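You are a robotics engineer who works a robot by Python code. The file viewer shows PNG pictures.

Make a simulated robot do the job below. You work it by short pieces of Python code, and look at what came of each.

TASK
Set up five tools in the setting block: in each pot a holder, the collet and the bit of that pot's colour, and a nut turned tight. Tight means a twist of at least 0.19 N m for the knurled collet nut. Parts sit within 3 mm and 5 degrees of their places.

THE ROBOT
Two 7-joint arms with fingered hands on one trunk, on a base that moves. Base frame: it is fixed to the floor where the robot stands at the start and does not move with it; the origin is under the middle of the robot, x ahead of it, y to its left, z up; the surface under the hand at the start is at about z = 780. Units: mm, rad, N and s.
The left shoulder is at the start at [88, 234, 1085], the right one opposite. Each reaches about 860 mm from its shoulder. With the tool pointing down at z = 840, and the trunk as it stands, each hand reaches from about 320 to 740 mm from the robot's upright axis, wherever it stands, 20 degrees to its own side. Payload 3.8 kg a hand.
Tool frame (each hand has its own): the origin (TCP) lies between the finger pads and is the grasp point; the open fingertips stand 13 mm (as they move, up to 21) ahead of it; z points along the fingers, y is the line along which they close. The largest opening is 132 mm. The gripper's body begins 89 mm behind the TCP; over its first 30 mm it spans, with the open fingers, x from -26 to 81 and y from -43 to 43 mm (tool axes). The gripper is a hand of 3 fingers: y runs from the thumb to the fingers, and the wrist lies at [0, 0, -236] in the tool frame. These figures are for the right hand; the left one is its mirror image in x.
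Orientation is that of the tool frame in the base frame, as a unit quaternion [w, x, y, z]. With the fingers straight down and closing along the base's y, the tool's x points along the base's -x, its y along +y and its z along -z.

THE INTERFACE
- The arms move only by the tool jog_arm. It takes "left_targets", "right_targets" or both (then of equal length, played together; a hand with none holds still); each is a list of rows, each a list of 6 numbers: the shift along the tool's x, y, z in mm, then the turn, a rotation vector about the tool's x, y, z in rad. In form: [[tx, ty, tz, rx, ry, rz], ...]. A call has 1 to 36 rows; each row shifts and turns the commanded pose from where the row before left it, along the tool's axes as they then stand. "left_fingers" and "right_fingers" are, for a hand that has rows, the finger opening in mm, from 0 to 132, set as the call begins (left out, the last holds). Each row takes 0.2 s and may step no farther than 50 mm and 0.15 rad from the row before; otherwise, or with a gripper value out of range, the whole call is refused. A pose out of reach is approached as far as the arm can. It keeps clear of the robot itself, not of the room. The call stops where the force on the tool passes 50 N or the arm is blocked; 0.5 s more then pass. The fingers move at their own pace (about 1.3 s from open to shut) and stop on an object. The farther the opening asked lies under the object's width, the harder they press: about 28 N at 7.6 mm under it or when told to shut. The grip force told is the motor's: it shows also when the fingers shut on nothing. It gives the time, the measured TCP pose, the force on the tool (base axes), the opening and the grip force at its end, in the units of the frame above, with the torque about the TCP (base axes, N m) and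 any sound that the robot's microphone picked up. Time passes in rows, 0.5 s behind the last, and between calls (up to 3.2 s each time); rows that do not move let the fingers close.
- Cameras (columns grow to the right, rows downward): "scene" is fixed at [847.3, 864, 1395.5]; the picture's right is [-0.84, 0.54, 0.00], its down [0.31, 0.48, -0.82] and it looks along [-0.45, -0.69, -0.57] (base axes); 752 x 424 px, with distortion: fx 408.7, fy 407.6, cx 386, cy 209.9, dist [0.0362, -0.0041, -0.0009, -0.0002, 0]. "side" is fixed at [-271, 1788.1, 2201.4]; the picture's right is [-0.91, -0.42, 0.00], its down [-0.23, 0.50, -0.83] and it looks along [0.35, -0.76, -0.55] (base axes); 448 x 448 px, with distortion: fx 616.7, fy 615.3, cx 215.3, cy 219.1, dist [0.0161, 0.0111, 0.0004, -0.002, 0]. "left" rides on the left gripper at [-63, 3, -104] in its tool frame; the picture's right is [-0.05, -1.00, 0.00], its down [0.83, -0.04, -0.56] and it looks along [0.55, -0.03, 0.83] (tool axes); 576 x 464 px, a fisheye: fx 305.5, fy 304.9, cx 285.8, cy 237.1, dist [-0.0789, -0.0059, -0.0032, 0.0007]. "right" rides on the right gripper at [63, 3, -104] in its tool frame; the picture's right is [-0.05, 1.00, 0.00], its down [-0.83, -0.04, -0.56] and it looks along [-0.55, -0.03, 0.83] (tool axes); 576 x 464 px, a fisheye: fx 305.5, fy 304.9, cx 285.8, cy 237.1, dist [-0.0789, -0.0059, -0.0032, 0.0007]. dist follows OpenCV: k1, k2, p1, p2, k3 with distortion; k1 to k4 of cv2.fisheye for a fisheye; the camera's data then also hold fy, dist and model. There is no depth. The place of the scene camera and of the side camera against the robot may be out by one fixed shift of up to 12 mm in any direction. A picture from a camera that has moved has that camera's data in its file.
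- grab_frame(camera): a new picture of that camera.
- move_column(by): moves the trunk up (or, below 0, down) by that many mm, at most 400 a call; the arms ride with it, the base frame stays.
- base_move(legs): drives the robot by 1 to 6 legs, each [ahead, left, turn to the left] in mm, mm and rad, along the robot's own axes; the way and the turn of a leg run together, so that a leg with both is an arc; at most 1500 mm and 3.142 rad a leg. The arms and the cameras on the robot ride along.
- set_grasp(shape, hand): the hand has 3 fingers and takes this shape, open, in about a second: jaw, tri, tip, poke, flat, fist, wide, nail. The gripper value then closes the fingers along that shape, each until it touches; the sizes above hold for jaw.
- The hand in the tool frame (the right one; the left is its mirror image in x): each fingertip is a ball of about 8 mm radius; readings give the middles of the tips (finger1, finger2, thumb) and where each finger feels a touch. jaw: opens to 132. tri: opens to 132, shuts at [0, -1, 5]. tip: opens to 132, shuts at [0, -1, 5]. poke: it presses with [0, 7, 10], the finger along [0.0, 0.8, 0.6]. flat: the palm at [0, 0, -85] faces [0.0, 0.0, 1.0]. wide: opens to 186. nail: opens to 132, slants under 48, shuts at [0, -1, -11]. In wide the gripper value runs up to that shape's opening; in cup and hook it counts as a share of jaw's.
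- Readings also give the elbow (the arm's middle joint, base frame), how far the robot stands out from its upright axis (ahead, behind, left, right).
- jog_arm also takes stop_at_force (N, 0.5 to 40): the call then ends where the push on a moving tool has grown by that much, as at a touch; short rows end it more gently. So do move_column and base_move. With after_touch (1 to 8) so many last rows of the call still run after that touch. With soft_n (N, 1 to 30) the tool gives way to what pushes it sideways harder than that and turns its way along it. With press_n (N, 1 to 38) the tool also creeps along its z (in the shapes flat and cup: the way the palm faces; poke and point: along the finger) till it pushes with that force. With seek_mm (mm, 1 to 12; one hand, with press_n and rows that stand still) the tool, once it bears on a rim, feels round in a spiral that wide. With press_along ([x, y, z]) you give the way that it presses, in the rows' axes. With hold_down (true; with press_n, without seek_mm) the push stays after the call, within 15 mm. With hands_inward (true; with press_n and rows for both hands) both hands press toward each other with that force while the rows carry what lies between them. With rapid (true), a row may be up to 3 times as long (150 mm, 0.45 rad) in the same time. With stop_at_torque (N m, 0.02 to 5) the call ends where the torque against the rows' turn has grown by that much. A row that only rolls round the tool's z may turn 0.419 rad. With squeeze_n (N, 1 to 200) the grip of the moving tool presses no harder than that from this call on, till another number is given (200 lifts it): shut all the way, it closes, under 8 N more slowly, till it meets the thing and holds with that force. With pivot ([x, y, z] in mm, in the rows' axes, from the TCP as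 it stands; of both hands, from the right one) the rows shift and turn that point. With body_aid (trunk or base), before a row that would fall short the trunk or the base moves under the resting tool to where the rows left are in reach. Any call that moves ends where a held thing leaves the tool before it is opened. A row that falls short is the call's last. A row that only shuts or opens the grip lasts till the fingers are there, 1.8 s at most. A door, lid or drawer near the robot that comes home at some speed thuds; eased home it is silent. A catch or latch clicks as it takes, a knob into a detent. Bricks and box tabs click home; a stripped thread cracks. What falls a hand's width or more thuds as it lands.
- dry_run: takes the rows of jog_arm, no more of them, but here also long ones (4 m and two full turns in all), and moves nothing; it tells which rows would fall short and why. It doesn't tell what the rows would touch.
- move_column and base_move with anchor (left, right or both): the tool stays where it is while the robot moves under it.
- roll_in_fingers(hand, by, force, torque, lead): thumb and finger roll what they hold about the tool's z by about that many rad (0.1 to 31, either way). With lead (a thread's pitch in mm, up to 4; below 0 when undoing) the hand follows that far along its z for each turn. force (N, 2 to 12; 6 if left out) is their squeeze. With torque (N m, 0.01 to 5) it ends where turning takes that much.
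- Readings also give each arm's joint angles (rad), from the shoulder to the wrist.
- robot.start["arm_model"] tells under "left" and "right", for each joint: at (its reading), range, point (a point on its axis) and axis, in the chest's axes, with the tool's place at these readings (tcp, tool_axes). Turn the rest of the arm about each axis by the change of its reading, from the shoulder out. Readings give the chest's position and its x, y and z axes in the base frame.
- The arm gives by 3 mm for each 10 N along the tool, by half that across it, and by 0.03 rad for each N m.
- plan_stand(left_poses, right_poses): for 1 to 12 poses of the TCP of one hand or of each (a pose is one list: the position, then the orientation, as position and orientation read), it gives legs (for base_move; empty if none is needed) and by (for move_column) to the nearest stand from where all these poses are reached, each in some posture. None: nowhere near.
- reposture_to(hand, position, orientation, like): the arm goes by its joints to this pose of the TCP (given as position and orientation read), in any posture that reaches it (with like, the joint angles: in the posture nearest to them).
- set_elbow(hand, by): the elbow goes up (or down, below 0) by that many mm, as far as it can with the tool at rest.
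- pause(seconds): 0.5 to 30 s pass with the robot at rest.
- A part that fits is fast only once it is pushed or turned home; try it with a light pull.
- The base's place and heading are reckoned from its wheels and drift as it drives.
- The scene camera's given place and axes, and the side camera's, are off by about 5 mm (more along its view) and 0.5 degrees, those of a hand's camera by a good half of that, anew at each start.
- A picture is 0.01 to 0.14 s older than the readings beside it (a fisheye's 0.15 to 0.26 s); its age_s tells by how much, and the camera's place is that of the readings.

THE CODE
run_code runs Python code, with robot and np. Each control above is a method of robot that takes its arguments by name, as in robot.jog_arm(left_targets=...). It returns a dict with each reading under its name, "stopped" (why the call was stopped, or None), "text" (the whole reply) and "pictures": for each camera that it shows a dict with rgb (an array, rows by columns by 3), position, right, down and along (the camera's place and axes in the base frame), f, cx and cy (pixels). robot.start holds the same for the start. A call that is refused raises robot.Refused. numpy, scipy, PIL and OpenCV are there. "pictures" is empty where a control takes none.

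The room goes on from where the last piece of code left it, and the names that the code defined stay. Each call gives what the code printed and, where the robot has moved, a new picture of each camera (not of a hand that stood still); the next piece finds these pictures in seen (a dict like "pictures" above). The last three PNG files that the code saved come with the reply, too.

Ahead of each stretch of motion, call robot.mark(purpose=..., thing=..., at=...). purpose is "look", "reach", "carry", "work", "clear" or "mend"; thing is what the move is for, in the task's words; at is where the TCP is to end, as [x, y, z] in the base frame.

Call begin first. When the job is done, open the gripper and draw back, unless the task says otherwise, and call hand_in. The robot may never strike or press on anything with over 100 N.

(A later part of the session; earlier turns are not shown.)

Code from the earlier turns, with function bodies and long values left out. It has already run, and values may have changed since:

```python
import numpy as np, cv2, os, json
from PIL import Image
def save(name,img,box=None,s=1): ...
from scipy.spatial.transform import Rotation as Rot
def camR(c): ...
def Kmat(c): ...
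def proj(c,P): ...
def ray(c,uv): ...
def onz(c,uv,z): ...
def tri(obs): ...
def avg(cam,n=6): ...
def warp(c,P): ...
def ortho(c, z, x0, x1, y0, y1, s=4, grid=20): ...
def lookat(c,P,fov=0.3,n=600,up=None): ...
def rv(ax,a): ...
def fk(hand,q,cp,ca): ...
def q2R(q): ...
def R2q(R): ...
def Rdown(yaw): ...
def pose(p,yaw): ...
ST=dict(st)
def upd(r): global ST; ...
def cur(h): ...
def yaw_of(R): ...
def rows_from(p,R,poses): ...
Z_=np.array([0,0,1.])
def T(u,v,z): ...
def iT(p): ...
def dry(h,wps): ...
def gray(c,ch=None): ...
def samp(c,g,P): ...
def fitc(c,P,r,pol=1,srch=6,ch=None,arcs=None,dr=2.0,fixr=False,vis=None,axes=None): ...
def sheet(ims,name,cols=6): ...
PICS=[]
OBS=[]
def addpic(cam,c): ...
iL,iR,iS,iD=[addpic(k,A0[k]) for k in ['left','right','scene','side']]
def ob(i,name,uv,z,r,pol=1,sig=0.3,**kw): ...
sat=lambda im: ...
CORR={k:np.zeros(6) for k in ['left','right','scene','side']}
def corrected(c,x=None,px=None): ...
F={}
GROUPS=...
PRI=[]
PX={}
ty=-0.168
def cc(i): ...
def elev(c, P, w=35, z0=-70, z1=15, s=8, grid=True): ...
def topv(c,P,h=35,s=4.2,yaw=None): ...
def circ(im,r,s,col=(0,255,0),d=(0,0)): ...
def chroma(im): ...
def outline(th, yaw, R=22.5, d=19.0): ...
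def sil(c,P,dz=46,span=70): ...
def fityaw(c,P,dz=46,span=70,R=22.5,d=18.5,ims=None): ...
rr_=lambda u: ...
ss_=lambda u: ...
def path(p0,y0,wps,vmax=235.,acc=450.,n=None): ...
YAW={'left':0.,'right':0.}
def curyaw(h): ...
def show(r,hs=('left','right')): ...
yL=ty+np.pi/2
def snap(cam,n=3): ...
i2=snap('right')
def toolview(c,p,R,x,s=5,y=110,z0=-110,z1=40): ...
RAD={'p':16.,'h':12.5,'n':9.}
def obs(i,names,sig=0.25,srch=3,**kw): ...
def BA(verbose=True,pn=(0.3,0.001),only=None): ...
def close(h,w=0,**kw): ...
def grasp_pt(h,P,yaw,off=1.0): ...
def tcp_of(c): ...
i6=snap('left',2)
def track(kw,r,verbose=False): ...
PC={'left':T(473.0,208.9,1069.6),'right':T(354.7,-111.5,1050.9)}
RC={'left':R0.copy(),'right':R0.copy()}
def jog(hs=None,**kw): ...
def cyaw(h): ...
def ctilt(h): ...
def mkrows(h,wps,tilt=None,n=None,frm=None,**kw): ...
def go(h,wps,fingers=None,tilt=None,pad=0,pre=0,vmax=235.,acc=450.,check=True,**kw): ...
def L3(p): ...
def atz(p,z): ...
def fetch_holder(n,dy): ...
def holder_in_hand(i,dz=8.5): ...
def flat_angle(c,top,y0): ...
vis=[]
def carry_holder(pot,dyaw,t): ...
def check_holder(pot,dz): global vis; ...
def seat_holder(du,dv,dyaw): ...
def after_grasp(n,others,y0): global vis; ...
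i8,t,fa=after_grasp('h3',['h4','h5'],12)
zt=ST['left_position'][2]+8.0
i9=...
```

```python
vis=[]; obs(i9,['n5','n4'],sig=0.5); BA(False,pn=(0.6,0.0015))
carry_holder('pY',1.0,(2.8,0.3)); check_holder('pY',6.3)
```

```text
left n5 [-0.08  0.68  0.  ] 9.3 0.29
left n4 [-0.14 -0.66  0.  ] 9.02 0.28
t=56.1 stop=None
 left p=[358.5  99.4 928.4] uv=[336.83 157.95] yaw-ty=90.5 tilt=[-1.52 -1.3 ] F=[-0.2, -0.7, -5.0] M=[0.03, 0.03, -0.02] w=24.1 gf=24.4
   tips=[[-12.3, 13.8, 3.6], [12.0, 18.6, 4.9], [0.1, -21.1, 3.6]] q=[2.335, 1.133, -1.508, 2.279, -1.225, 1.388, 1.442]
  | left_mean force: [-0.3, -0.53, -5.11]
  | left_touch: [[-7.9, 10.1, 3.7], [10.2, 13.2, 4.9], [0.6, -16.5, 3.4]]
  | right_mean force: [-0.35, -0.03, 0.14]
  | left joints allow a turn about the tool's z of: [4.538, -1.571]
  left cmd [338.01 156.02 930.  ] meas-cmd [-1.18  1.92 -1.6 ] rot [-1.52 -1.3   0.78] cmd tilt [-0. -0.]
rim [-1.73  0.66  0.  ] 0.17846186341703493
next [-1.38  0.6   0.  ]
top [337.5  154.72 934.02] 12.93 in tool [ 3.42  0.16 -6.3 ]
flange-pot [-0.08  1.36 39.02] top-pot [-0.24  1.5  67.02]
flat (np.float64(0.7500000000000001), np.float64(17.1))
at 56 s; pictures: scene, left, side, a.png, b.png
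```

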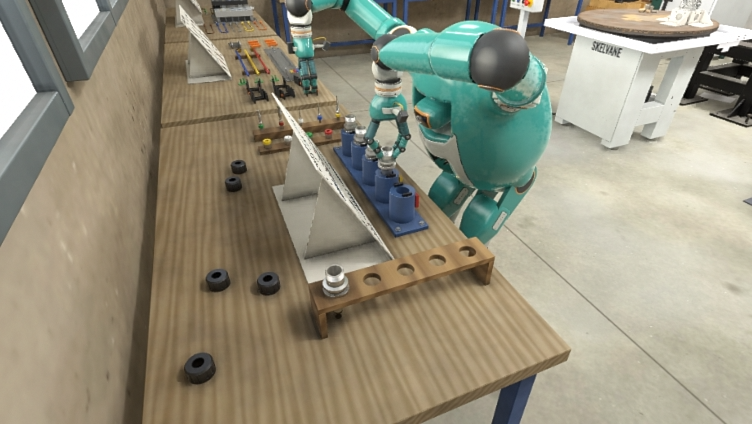

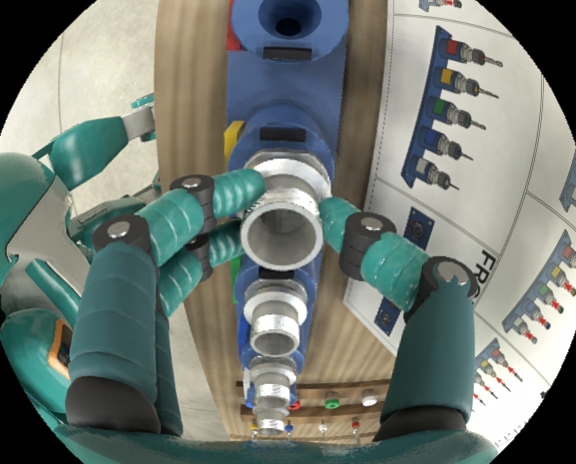

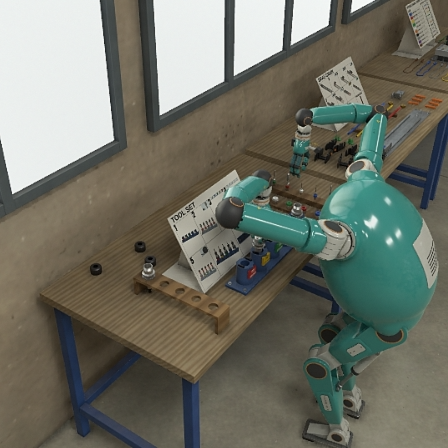

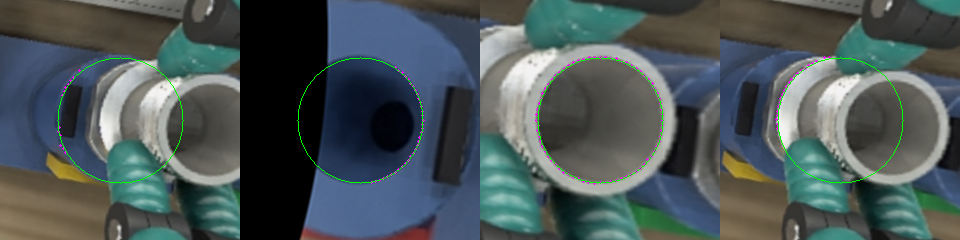

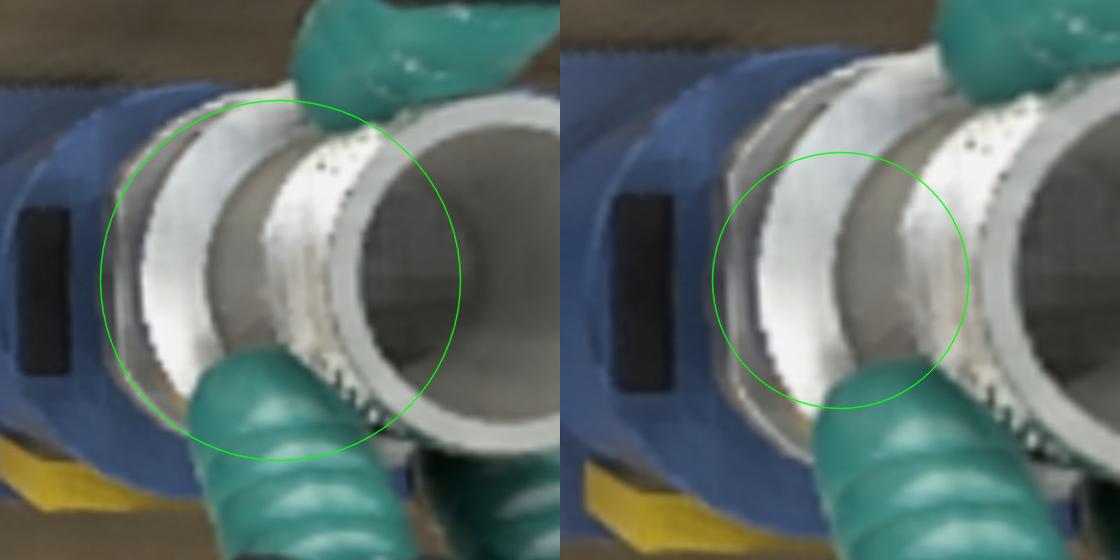

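```python
seat_holder(-1.0,0,0)
zt=ST['left_position'][2]+6.3; print('top z',zt)
if zt<915.5:
    fetch_holder('h5',-6.5)
    vis=[]; i10=snap('left',2); obs(i10,['n5','n4','n3'],sig=0.5); sheet(vis,'a.png',3)
    dz=F['h5'][2]-ST['left_position'][2]; top,t=holder_in_hand(i10,dz); print(flat_angle(cc(i10),top,-6))
    sheet([circ(topv(cc(i10),top-[0,0,42],h=30,s=8),22.5,8)],'b.png',1)
```

```text
t=58.1 stop=stopped in row 7 (left hand): the force on the tool changed by as much as was asked; the commanded pose now lies on the row's line, as far along as the tool got
 left p=[358.7  97.2 904.7] uv=[337.4  155.81] yaw-ty=90.5 tilt=[-3.05 -2.59] F=[-0.7, 0.3, -2.8] M=[-0.02, 0.05, 0.01] w=24.6 gf=24.8
   tips=[[-12.3, 13.8, 3.6], [11.7, 19.5, 3.8], [-0.4, -21.2, 3.0]] q=[2.288, 1.112, -1.527, 2.293, -1.288, 1.36, 1.468]
  | left_touch: [[-8.0, 10.2, 4.1], [10.1, 13.8, 4.2], [0.6, -15.3, 2.4]]
  | left joints allow a turn about the tool's z of: [4.538, -1.571]
  | stopped in row 7 (left hand): the force on the tool changed by as much as was asked; the commanded pose now lies on the row's line, as far along as the tool got
  left cmd [337.01 156.02 904.7 ] meas-cmd [ 0.39 -0.21  0.  ] rot [-3.05 -2.6   0.78] cmd tilt [-0.  0.]
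seat z 904.7
top z 911.0
t=63.8 stop=None
 left p=[651.  386.2 894.3] uv=[577.26 489.62] yaw-ty=87.0 tilt=[-1.56 -1.25] F=[0.0, -0.4, 0.6] M=[-0.01, 0.0, 0.01] w=44.5 gf=0.1
   tips=[[-12.1, 30.5, 4.4], [11.4, 30.4, 5.5], [-0.3, -31.0, 3.9]] q=[2.037, 1.129, -1.578, 0.88, -1.302, 1.534, -0.042]
  | left joints allow a turn about the tool's z of: [2.967, -3.142]
  left cmd [578.13 489.47 894.36] meas-cmd [-0.87  0.15 -0.06] rot [-1.56 -1.25 -4.97] cmd tilt [0. 0.]
t=65.1 stop=None
 left p=[650.8 386.5 894.4] uv=[577.01 489.88] yaw-ty=87.0 tilt=[-1.56 -1.25] F=[0.6, 0.2, -0.6] M=[-0.06, -0.03, 0.02] w=24.7 gf=11.4
   tips=[[-11.9, 17.5, 5.1], [11.5, 21.8, 5.4], [-0.3, -21.5, 4.2]] q=[2.037, 1.129, -1.578, 0.88, -1.302, 1.536, -0.042]
  | left_mean force: [-0.05, 0.21, 0.25]
  | left_touch: [[-6.3, 12.7, 5.4], [10.0, 14.9, 5.2], [1.0, -15.1, 4.2]]
  | right_mean force: [-0.15, -0.07, -0.02]
  | left joints allow a turn about the tool's z of: [2.967, -3.142]
  left cmd [578.13 489.47 894.36] meas-cmd [-1.12  0.41  0.04] rot [-1.56 -1.25 -4.97] cmd tilt [0. 0.]
left n5 [ 0.34 -0.83  0.  ] 9.28 0.16
left n4 [ 2.29 -2.94  0.  ] 7.26 0.67
left n3 [ 0.23 -3.95  0.  ] 8.43 0.58
top [578.69 489.24 901.88] 12.74 in tool [ 1.36  1.1  -6.46]
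(np.float64(-6.25), np.float64(19.80000000000004))
at 65 s; pictures: scene, left, side, a.png, b.png
```

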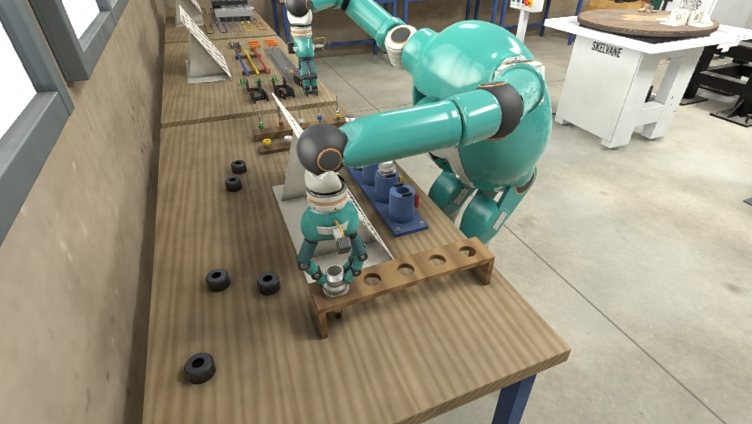

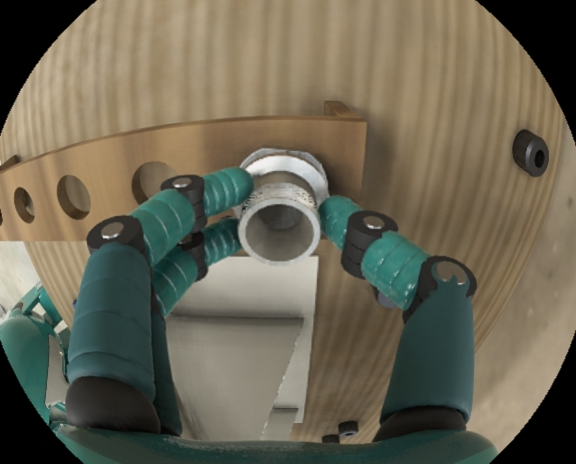

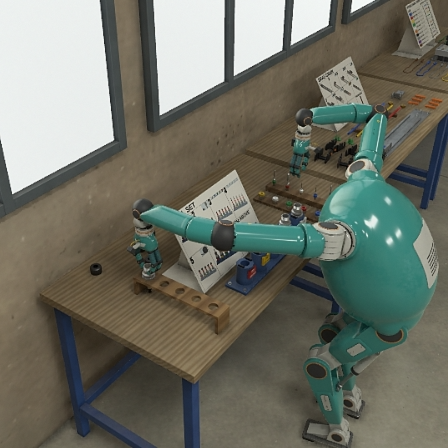

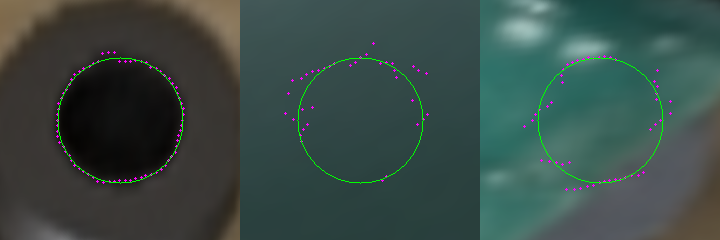

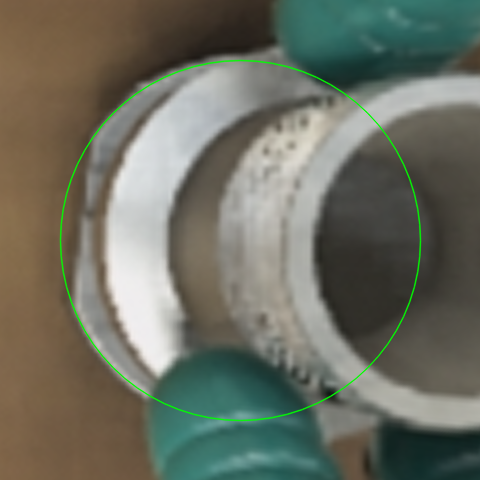

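```python
OBS[:]=[o for o in OBS if not(o[0]==i10 and o[1] in('n3','n4'))]
carry_holder('pR',6.5,(1.8,1.3)); check_holder('pR',7)
```

```text
t=69.5 stop=None
 left p=[375.9 188.  930.5] uv=[339.17 248.21] yaw-ty=93.0 tilt=[-2.82  0.16] F=[-0.2, 0.3, -5.3] M=[0.0, -0.03, 0.01] w=22.6 gf=25.7
   tips=[[-11.3, 15.1, 4.0], [11.5, 21.8, 5.4], [-0.5, -18.8, 2.7]] q=[2.276, 1.443, -1.515, 2.316, -1.232, 1.449, 1.215]
  | left_mean force: [0.06, 0.02, -4.92]
  | left_touch: [[-7.8, 11.0, 4.2], [10.2, 15.8, 5.1], [1.0, -14.6, 3.2]]
  | right_mean force: [-0.35, 0.11, -0.36]
  | left joints allow a turn about the tool's z of: [4.189, -1.745]
  left cmd [338.75 250.18 930.  ] meas-cmd [ 0.42 -1.97  0.5 ] rot [-2.82  0.16  4.74] cmd tilt [-0. -0.]
rim [-0.55  0.36  0.  ] 0.15045843788432697
top [337.82 248.33 937.54] 12.59 in tool [ 3.01  2.56 -7.  ]
flange-pot [ 0.6  -0.45 42.54] top-pot [ 0.27  0.03 70.54]
flat (np.float64(0.0), np.float64(20.50000000000005))
at 70 s; pictures: scene, left, side, a.png, b.png
```

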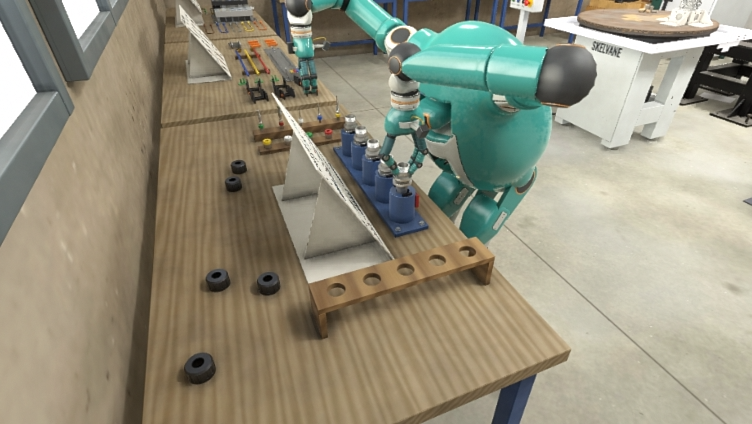

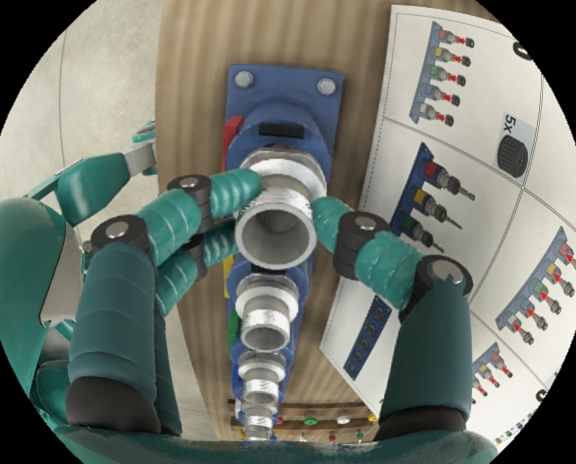

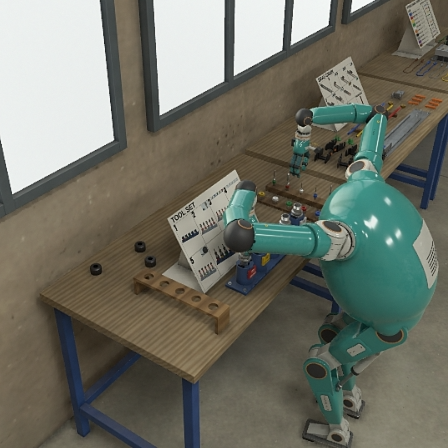

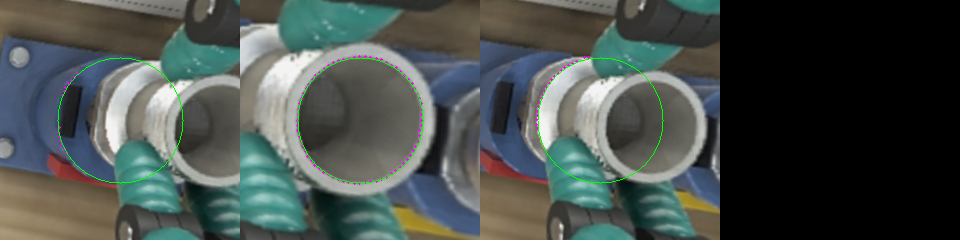

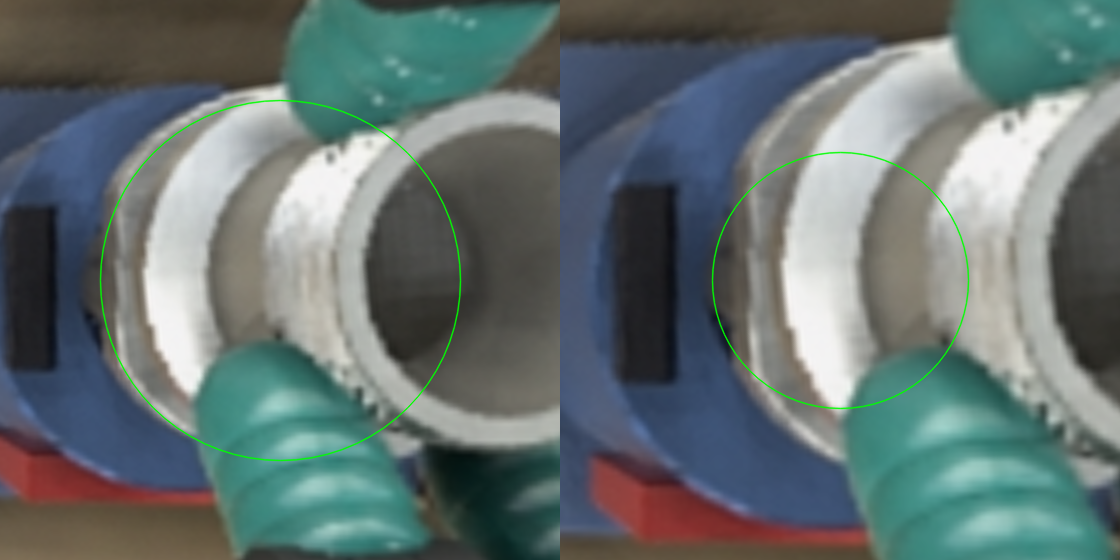

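```python
seat_holder(-0.6,-0.4,0)
print('top z',ST['left_position'][2]+7)
```

```text
t=71.5 stop=stopped in row 7 (left hand): the force on the tool changed by as much as was asked; the commanded pose now lies on the row's line, as far along as the tool got
 left p=[374.8 191.  907.7] uv=[337.59 250.98] yaw-ty=93.1 tilt=[-1.49 -1.33] F=[-0.4, 1.8, -2.6] M=[-0.01, -0.04, 0.0] w=23.1 gf=24.9
   tips=[[-12.4, 14.1, 4.4], [11.9, 19.9, 5.7], [0.0, -20.3, 4.4]] q=[2.231, 1.435, -1.548, 2.34, -1.299, 1.4, 1.234]
  | left_touch: [[-8.6, 10.7, 3.7], [9.8, 14.6, 5.4], [1.4, -13.8, 3.9]]
  | left joints allow a turn about the tool's z of: [4.189, -1.745]
  | stopped in row 7 (left hand): the force on the tool changed by as much as was asked; the commanded pose now lies on the row's line, as far along as the tool got
  left cmd [338.15 249.78 907.7 ] meas-cmd [-0.56  1.2   0.  ] rot [-1.49 -1.33  1.92] cmd tilt [-0. -0.]
seat z 907.7
top z 914.7
at 72 s; pictures: scene, left, side
```

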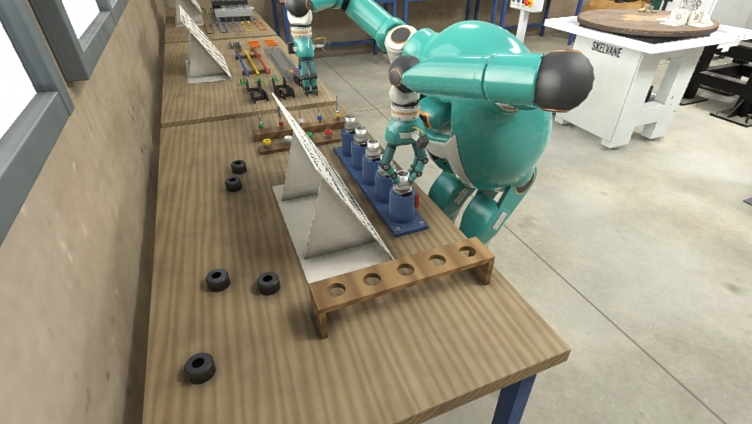

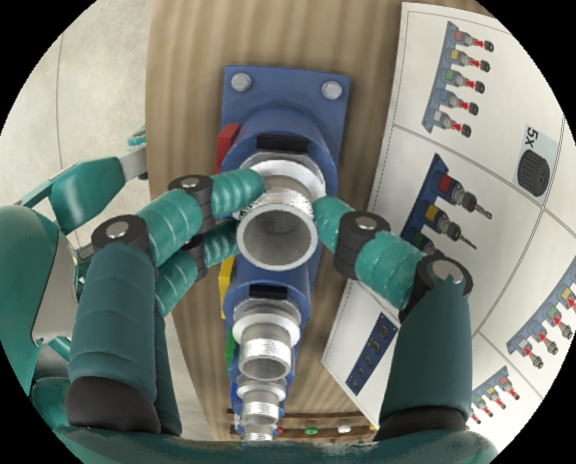

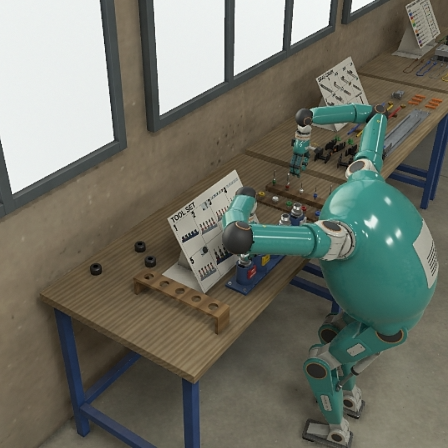

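```python
BA(False,pn=(0.6,0.0015))
for k,n in enumerate('YBWRG'): F['b'+n]=T(308+68.05*k,-371.5,822)
Image.fromarray(np.hstack([elev(cc(i6),F['cR'],w=22,z0=-55,z1=25,s=9),elev(cc(i6),F['cB'],w=22,z0=-55,z1=25,s=9),elev(cc(i2),F['cY'],w=22,z0=-55,z1=25,s=9),elev(cc(iS),F['cR'],w=22,z0=-55,z1=25,s=9)])).save('a.png')
Image.fromarray(np.hstack([elev(cc(i),F[n],w=17,z0=-45,z1=85,s=8) for i,n in [(i6,'bY'),(i6,'bB'),(i6,'bW'),(iR,'bR'),(i2,'bG')]])).save('b.png')
def emu(P,du,dv,dth):
    return rv(Z_,-dth)@(np.array(P)-T(du,dv,0))
def test_stand(du,dv,dth,yw,seq,h='right'):
    wps=[(emu(P,du,dv,dth),Rdown(yw-dth)) for P in seq]
    rows=rows_from(PC[h],RC[h],wps)
    lrows=rows_from(PC['left'],RC['left'],[(T(300,480,980),Rdown(yL))]*len(rows))
    t=robot.dry_run(right_targets=rows,left_targets=lrows)['text'].split('\n')[0]
    return t[:150]
seq=[T(440,-267,950),T(307,-267,950),T(307,-267,815),T(307,-267,980),T(338,248,1000),T(338,248,920),T(338,248,1000),T(308,-371,950),T(308,-371,822),T(308,-371,1000),T(338,-132,1000),T(338,-132,920)]
for du,dv,dth in [(-60,0,0),(-100,0,0),(0,100,0),(-50,100,0),(-80,60,0),(0,0,-0.3),(-40,0,-0.2),(-40,60,-0.165),(-80,0,-0.165),(0,150,0),(0,100,-0.165)]:
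    print((du,dv,dth),test_stand(du,dv,dth,ty,seq))
```

```text
(-60, 0, 0) every row is in reach
(-100, 0, 0) every row is in reach
(0, 100, 0) right hand would fall short: row 3, 4, 5, 6, 7, 8 (row 3: joint 2, 4 at its end (1 is at the shoulder); short by 90.0 mm and 0.0 rad; another posture 
(-50, 100, 0) every row is in reach
(-80, 60, 0) every row is in reach
(0, 0, -0.3) every row is in reach
(-40, 0, -0.2) every row is in reach
(-40, 60, -0.165) every row is in reach
(-80, 0, -0.165) every row is in reach
(0, 150, 0) right hand would fall short: row 3, 4 (row 3: joint 2 at its end (1 is at the shoulder); short by 113.0 mm and 0.0 rad; another posture of the arm rea
(0, 100, -0.165) every row is in reach
at 72 s; pictures: scene, side, a.png, b.png
```

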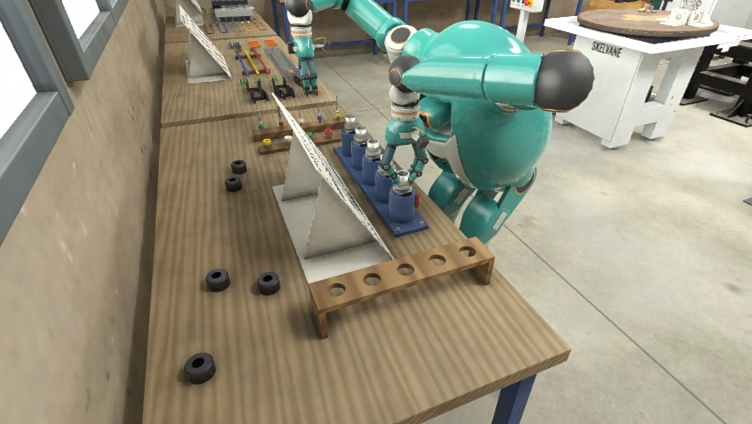

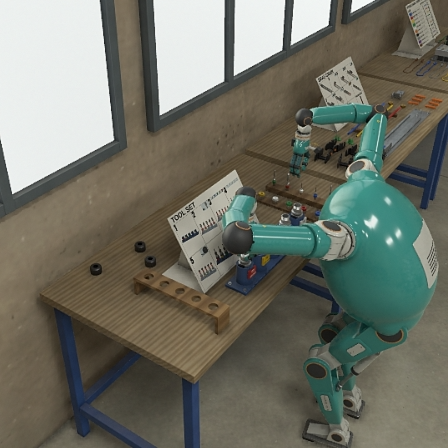

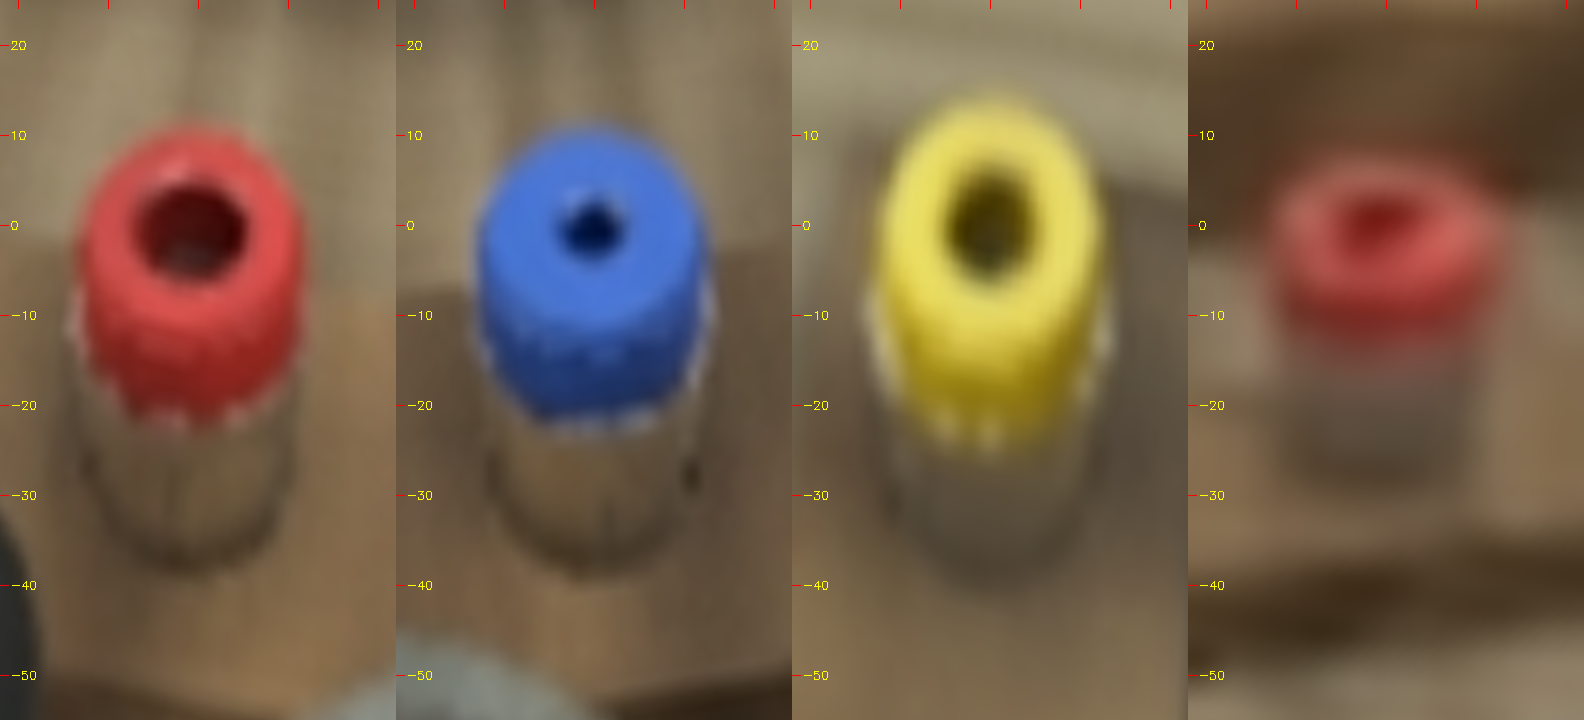

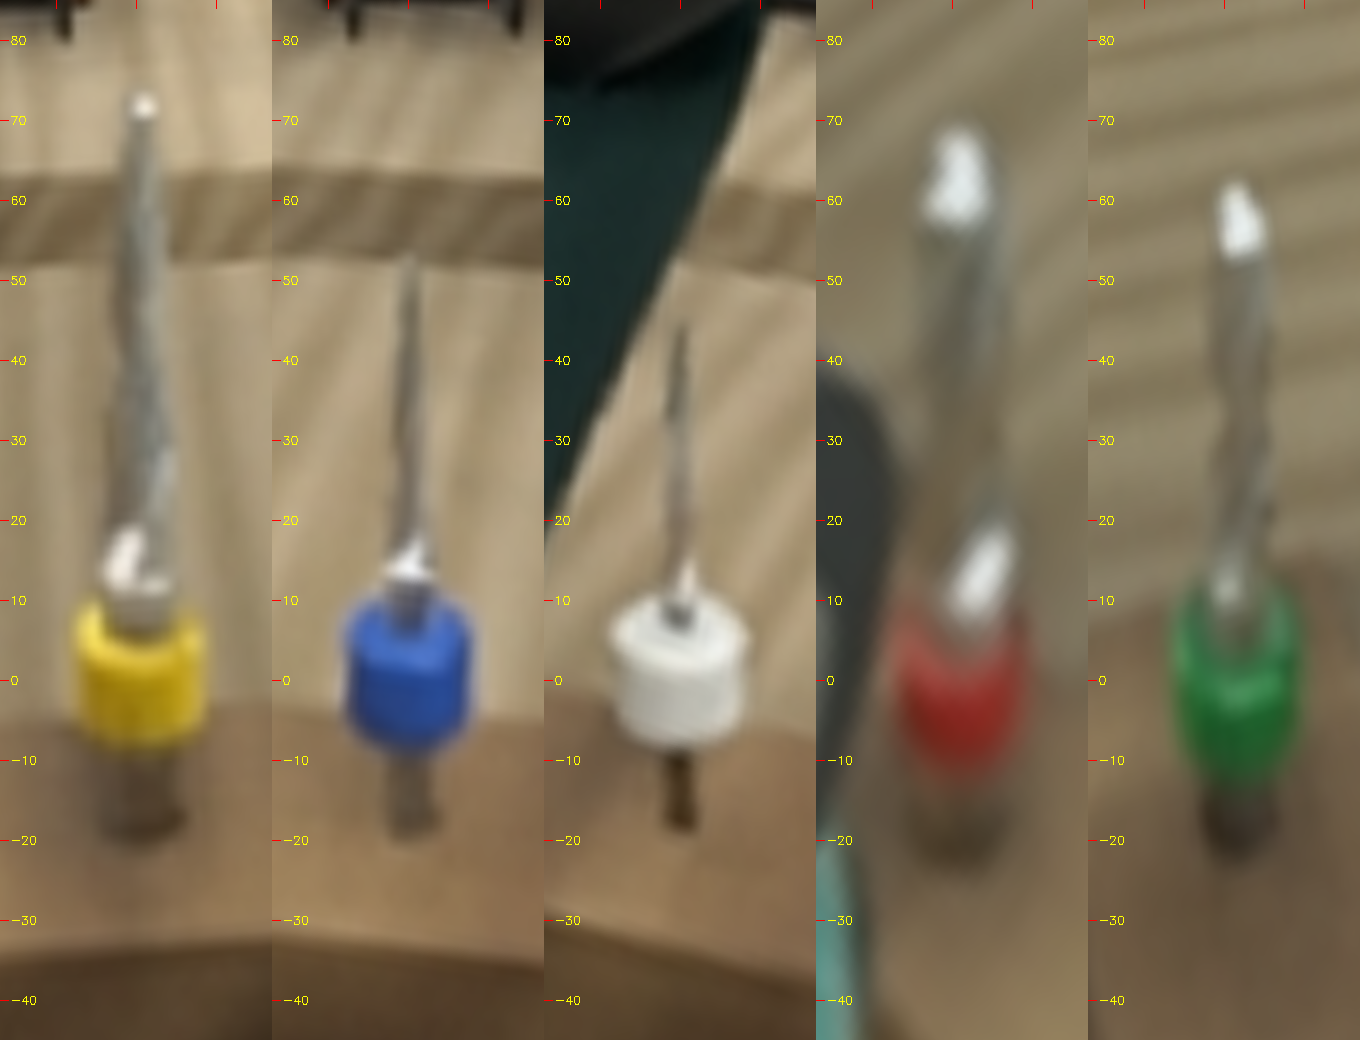

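```python
pk=T(365,430,968)
robot.mark(purpose='clear',thing='holder in the red pot',at=L3(pk))
p=PC['left']; y0=cyaw('left')
rows,_=mkrows('left',[(atz(p,955),y0,120,28),(pk,yL)])
# lean the hand only once it is above the holder
pl=path(p,y0,[(atz(p,955),y0,120,28),(pk,yL)]); poses=[]
for pp,yy in pl:
    w=np.clip((iT(pp)[1]-255)/175,0,1); poses.append((pp,Rdown(yy)@rv([0,1,0],0.33*w)))
rows=[[0.]*6]*2+rows_from(PC['left'],RC['left'],poses)
print(robot.dry_run(left_targets=rows)['text'].split('\n')[0])
r=jog(left_targets=rows,left_fingers=46); YAW['left']=yL
pre={h:np.array(r[h+'_position']) for h in('left','right')}
robot.mark(purpose='reach',thing='collet rack (step back to have it in reach)',at=L3(PC['right']+[-70,0,0]))
r=upd(robot.base_move(legs=[[-70,0,0]])); show(r); print(r['robot x, y, heading'],r['chest position'],r['chest axes'])
for h in pre: print(np.array(r[h+'_position'])-pre[h])
```

```text
every row is in reach
t=74.9 stop=None
 left p=[432.5 362.2 967. ] uv=[365.85 429.42] yaw-ty=90.1 tilt=[  3.23 329.1 ] F=[0.6, -0.2, 1.1] M=[-0.01, 0.01, -0.02] w=46.2 gf=0.0
   tips=[[-11.6, 30.6, 4.5], [11.8, 30.9, 4.9], [0.1, -31.6, 3.7]] q=[2.068, 1.861, -1.464, 1.836, -0.967, 1.52, 0.267]
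  | left joints allow a turn about the tool's z of: [3.142, -2.618]
  left cmd [365. 430. 968.] meas-cmd [ 0.85 -0.58 -1.  ] rot [ 3.65 -0.9  -0.87] cmd tilt [ -0. 330.]
t=76.4 stop=None
 left p=[361.8 362.1 967.1] uv=[296.16 417.5 ] yaw-ty=90.3 tilt=[  0.97 327.65] F=[0.4, 0.0, -0.9] M=[0.03, 0.01, -0.02] w=46.2 gf=0.1
   tips=[[-11.6, 30.6, 4.5], [11.8, 30.9, 4.9], [0.1, -31.6, 3.7]] q=[2.07, 1.861, -1.464, 1.836, -0.969, 1.52, 0.271]
 right p=[ 297.  -365.9  962.9] uv=[ 354.   -311.09] yaw-ty=-0.0 tilt=[-1.83  2.16] F=[0.1, -0.6, 0.4] M=[0.05, 0.0, 0.0] w=44.6 gf=0.1
   tips=[[12.0, 29.7, 4.5], [-11.8, 29.5, 5.5], [0.4, -32.5, 3.9]] q=[1.515, 1.997, -0.794, 2.199, 1.997, -1.583, -0.7]
[-70.5, -2.8, 0.005] [-27.5, 0.4, 1074.6] [[0.8925, 0.0022, -0.4511], [-0.0025, 1.0, 0.0], [0.4511, 0.0011, 0.8925]]
[-70.7  -0.1   0.1]
[-69.   -0.3  -0.5]
at 76 s; pictures: scene, right, left, side
```

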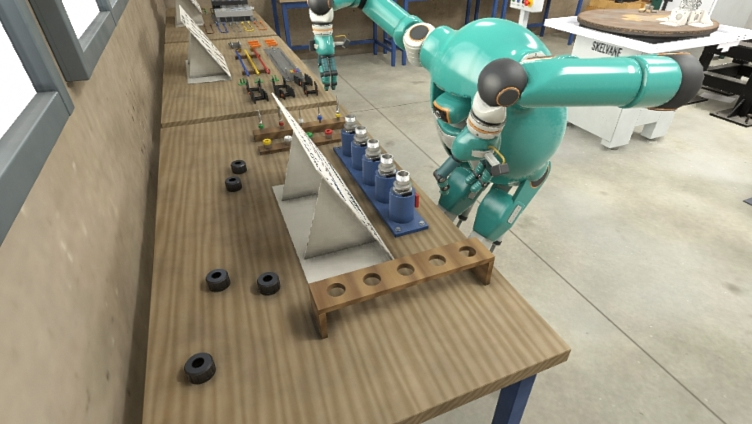

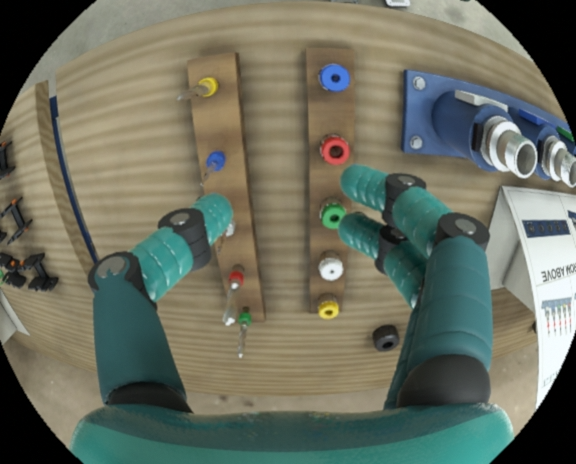

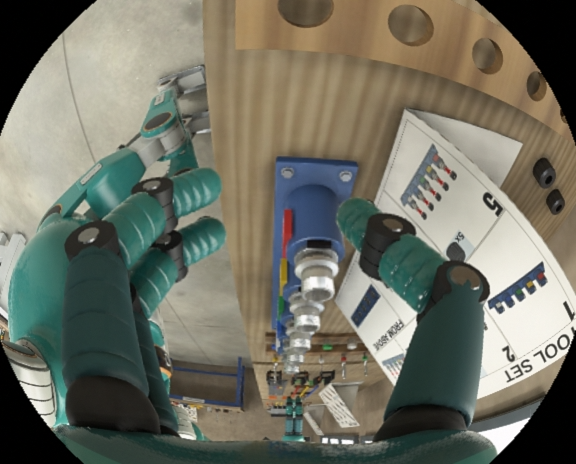

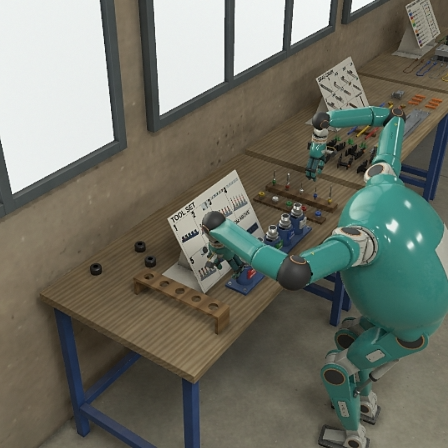

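```python
SK=1; STAND={0:np.zeros(3)}
for c in PICS: c['sk']=0
def corrected(c,x=None,px=None,sx=None):
    x=CORR[c['cam']] if x is None else x
    R=camR(c); o=np.array(c['position'])+R@x[:3]; R=R@Rot.from_rotvec(x[3:]).as_matrix()
    if px is not None: o=o+px[:3]; R=Rot.from_rotvec(px[3:]).as_matrix()@R
    sk=0 if c['cam'] in('scene','side') else c.get('sk',SK)
    if sx is None: sx=STAND.get(sk)
    if sx is not None:
        cs,sn=np.cos(sx[2]),np.sin(sx[2]); M=np.array([[cs,-sn,0],[sn,cs,0],[0,0,1.]]); o=M@o+[sx[0],sx[1],0]; R=M@R
    d=dict(c); d.update(position=o,right=R[:,0],down=R[:,1],along=R[:,2]); return d
def addpic(cam,c): 
    c=dict(c); c['cam']=cam; c['sk']=0 if cam in('scene','side') else SK; PICS.append(c); return len(PICS)-1
def BA(verbose=True,pn=(0.6,0.0015),only=None,feats=None):
    names=sorted({o[1] for o in OBS}); cams=list(CORR); hp=sorted({o[0] for o in OBS if PICS[o[0]]['cam'] in('left','right')})
    sks=sorted(STAND)
    x0=np.concatenate([CORR[k] for k in cams]+[F[n] for n in names]+[PX.get(i,np.zeros(6)) for i in hp]+[STAND[k] for k in sks])
    byp={}
    for i,n,u,s in OBS: byp.setdefault(i,[]).append((n,u,s))
    ni={n:24+3*j for j,n in enumerate(names)}; pi={i:24+3*len(names)+6*j for j,i in enumerate(hp)}; ci={k:6*j for j,k in enumerate(cams)}
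    si={k:24+3*len(names)+6*len(hp)+3*j for j,k in enumerate(sks)}
    un=lambda x:({k:x[j:j+6] for k,j in ci.items()},{n:x[j:j+3] for n,j in ni.items()},{i:x[j:j+6] for i,j in pi.items()})
    blocks=[]
    for i,lst in byp.items():
        sk=PICS[i]['sk']
        def fb(x,i=i,lst=lst,raw=False,sk=sk):
            k=PICS[i]['cam']; c=corrected(PICS[i],x[ci[k]:ci[k]+6],x[pi[i]:pi[i]+6] if i in pi else None,x[si[sk]:si[sk]+3] if sk in si else None)
            e=proj(c,np.array([x[ni[n]:ni[n]+3] for n,u,s in lst]))-np.array([u for n,u,s in lst])
            return e if raw else (e/np.array([s for n,u,s in lst])[:,None]).ravel()
        k=PICS[i]['cam']; idx=list(range(ci[k],ci[k]+6))+(list(range(pi[i],pi[i]+6)) if i in pi else [])+[ni[n]+a for n in {l[0] for l in lst} for a in range(3)]+(list(range(si[sk],si[sk]+3)) if sk in si else [])
        blocks.append((fb,idx,True))
    def fp(x):
        C,Fe,px=un(x); res=[]
        for k in cams: res.append(C[k]/(np.array([2.5]*3+[0.005]*3) if k in('left','right') else np.array([9.]*3+[0.009]*3)))
        for g,sz,sl in GROUPS:
            g=[n for n in g if n in Fe] if not sl else g
            if len(g)>1 and all(n in Fe for n in g):
                A=np.array([Fe[n] for n in g]); res.append((A[:,2]-A[:,2].mean())/sz)
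                if sl: res.append((np.diff(A[:,:2],2,axis=0)/sl).ravel())
        for fn in PRI: res.append(np.atleast_1d(fn(Fe,C)))
        return np.concatenate(res)
    blocks.append((fp,list(range(24+3*len(names))),False))
    w0=np.zeros(len(x0))
    for i,j in pi.items(): w0[j:j+6]=1/np.array([pn[0]]*3+[pn[1]]*3)**2
    for k,j in si.items(): w0[j:j+3]=1/np.array([15,15,0.03])**2
    x=x0.copy()
    for it in range(12):
        Hh=np.diag(w0+1e-6); g=w0*x
        for fb,idx,rob in blocks:
            r0=fb(x); J=np.zeros((len(r0),len(idx)))
            for a,j in enumerate(idx):
                xx=x.copy(); xx[j]+=1e-5; J[:,a]=(fb(xx)-r0)/1e-5
            w=1/np.sqrt(1+(r0/2)**2) if (rob and it>1) else np.ones(len(r0))
            Hh[np.ix_(idx,idx)]+=J.T@(J*w[:,None]); g[idx]+=J.T@(w*r0)
        dx=-np.linalg.solve(Hh,g); x+=dx
        if it>2 and np.abs(dx).max()<1e-2: break
    C,Fe,px=un(x); CORR.update(C); F.update(Fe); PX.update(px); Cs,Fs,_=un(np.sqrt(np.diag(np.linalg.inv(Hh))))
    for k,j in si.items(): STAND[k]=x[j:j+3]
    if verbose:
        for (fb,_,_),(i,lst) in zip(blocks,byp.items()):
            if only is None or i in only: print(i,PICS[i]['cam'],' '.join('%s(%.1f,%.1f)'%(l[0],a,b) for l,(a,b) in zip(lst,fb(x,raw=True))), px.get(i,np.zeros(6))*[1,1,1,1e3,1e3,1e3])
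        for k in cams[:2]: print(k,C[k]*[1,1,1,1e3,1e3,1e3],Cs[k]*[1,1,1,1e3,1e3,1e3])
        print({k:v*[1,1,1e3] for k,v in STAND.items()})
        print(' '.join('%s%s±%s\n'%(n,iT(Fe[n]),np.round(Fs[n],1)) for n in names if feats is None or n[0] in feats))
def tie(a,b,s): PRI.append(lambda Fe,C:((Fe[a][:2]-Fe[b][:2])/s if a in Fe and b in Fe else np.zeros(2)))
RAD['t']=12.7
for k in 'WBGYR': F['t'+k]=atz(F['p'+k],914); tie('t'+k,'p'+k,0.25)
i11=snap('right'); i12=snap('left'); iS2=addpic('scene',avg('scene',6))
vis=[]
obs(i11,['cB','cR','cW','cY'],srch=5); obs(i11,['tW'],srch=6); obs(i11,['n2'],srch=6,sig=0.4)
obs(i12,['n3','n4'],srch=8,sig=0.5); 
obs(iS2,['t'+k for k in 'WBGYR'],sig=0.4,srch=3)
sheet(vis,'a.png')
BA(only=[i11,i12,iS2],feats='ctp')
```

```text
right cB [-0.72  1.2   0.  ] 3.58 0.14
right cR [-1.22  1.41  0.  ] 6.28 0.22
right cW [-1.24  2.42  0.  ] 1.91 0.15
right cY [-2.05  2.31  0.  ] 4.58 0.16
right tW [-1.72 -0.19  0.  ] 12.45 0.15
right n2 [-2.89  1.86  0.  ] 8.66 0.15
left n3 [-2.3   0.11  0.  ] 8.8 0.16
left n4 [-2.38  0.69  0.  ] 9.03 0.31
scene tW [0.27 4.48 0.  ] 13.68 0.36
scene tB [0.86 1.86 0.  ] 12.29 0.42
scene tG [1.08 1.7  0.  ] 12.11 0.3
scene tY [2.01 2.75 0.  ] 11.96 0.3
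scene tR [1.24 1.32 0.  ] 11.65 0.17
19 right cB(0.0,-0.1) cR(0.1,0.2) cW(-0.2,-0.1) cY(0.0,0.1) tW(-0.0,-0.0) n2(0.2,0.1) [-0.08 -0.24  0.29 -0.38 -0.54 -0.5 ]
20 left n3(0.1,-0.2) n4(0.1,-0.0) [ 0.08  0.24 -0.09  0.47  0.08  0.67]
21 scene tW(-0.4,-0.1) tB(0.1,-0.0) tG(0.1,-0.0) tY(0.2,0.0) tR(0.2,0.0) [0. 0. 0. 0. 0. 0.]
left [ 2.23 -0.08  2.18 -3.46  0.09  8.59] [0.76 1.16 1.44 2.12 1.42 1.24]
right [ 0.03  1.72 -3.22 -4.52  3.87 -5.7 ] [1.05 1.31 1.54 2.24 2.24 1.87]
{0: array([-1.68, -0.06,  3.37])}
cB[ 306.71 -266.05  816.85]±[1.1 1.1 1.8]
 cG[ 442.5  -265.68  816.85]±[1.2 1.2 1.8]
 cR[ 374.57 -265.8   816.85]±[1.1 1.1 1.8]
 cW[ 510.73 -265.65  816.87]±[1.3 1.2 1.8]
 cY[ 578.99 -265.72  816.85]±[1.4 1.3 1.8]
 pB[336.68 -36.11 867.8 ]±[1.1 1.  1.7]
 pG[336.2   58.93 867.8 ]±[1.2 1.  1.7]
 pR[335.25 249.02 867.8 ]±[1.4 1.  1.7]
 pW[ 337.16 -131.14  867.8 ]±[1.1 1.1 1.7]
 pY[335.73 153.98 867.8 ]±[1.3 1.  1.7]
 tB[336.69 -36.11 914.08]±[1.2 1.  2.2]
 tG[336.22  58.93 914.  ]±[1.2 1.  2.1]
 tR[335.27 249.01 913.87]±[1.4 1.1 2. ]
 tW[ 337.15 -131.11  913.68]±[1.1 1.1 1.8]
 tY[335.76 153.96 913.18]±[1.3 1.  2.1]
at 76 s; pictures: a.png
```

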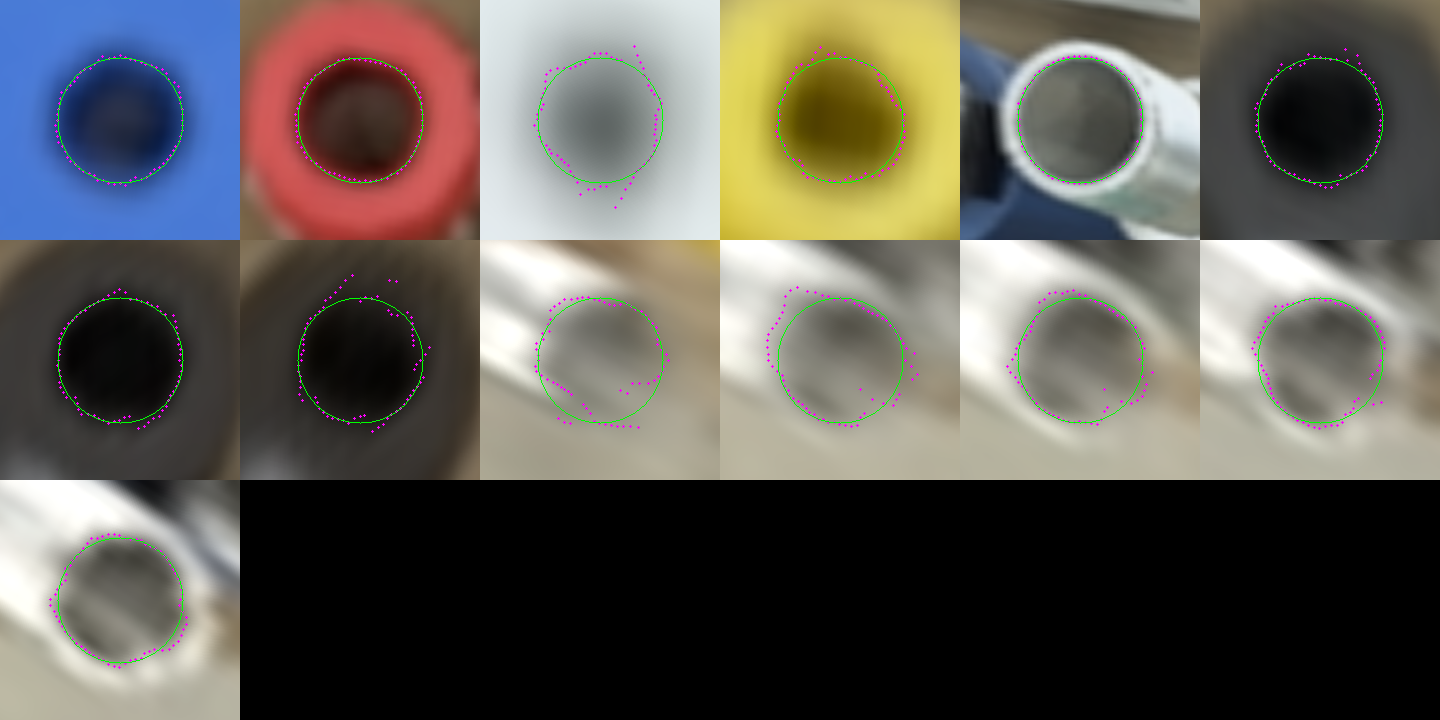

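```python
GROUPS.append((['tW','tB','tG','tY','tR'],0.2,None))
M=rv(Z_,0.002)
for h in PC: PC[h]=M@PC[h]+[-69.2,-0.3,0]; RC[h]=M@RC[h]; print(iT(PC[h]),iT(cur(h)[0]))
robot.mark(purpose='reach',thing='red collet',at=L3(F['cR']))
r=upd(robot.set_grasp(shape='tip',hand='right')); show(r,['right'])
```

```text
[295.96 418.86 968.  ] [296.16 417.5  967.1 ]
[ 352.78 -311.41  964.13] [ 354.   -311.09  962.9 ]
t=77.3 stop=None
 right p=[ 297.4 -366.2  964.1] uv=[ 354.45 -311.32] yaw-ty=-0.0 tilt=[-1.83  2.16] F=[-0.1, -0.9, 0.0] M=[0.0, 0.0, -0.01] w=129.8 gf=0.0
   tips=[[12.1, 71.4, 5.0], [-12.2, 72.8, 5.3], [0.3, -73.5, 5.0]] q=[1.515, 1.997, -0.794, 2.199, 1.997, -1.583, -0.7]
at 77 s; pictures: scene, right, side
```

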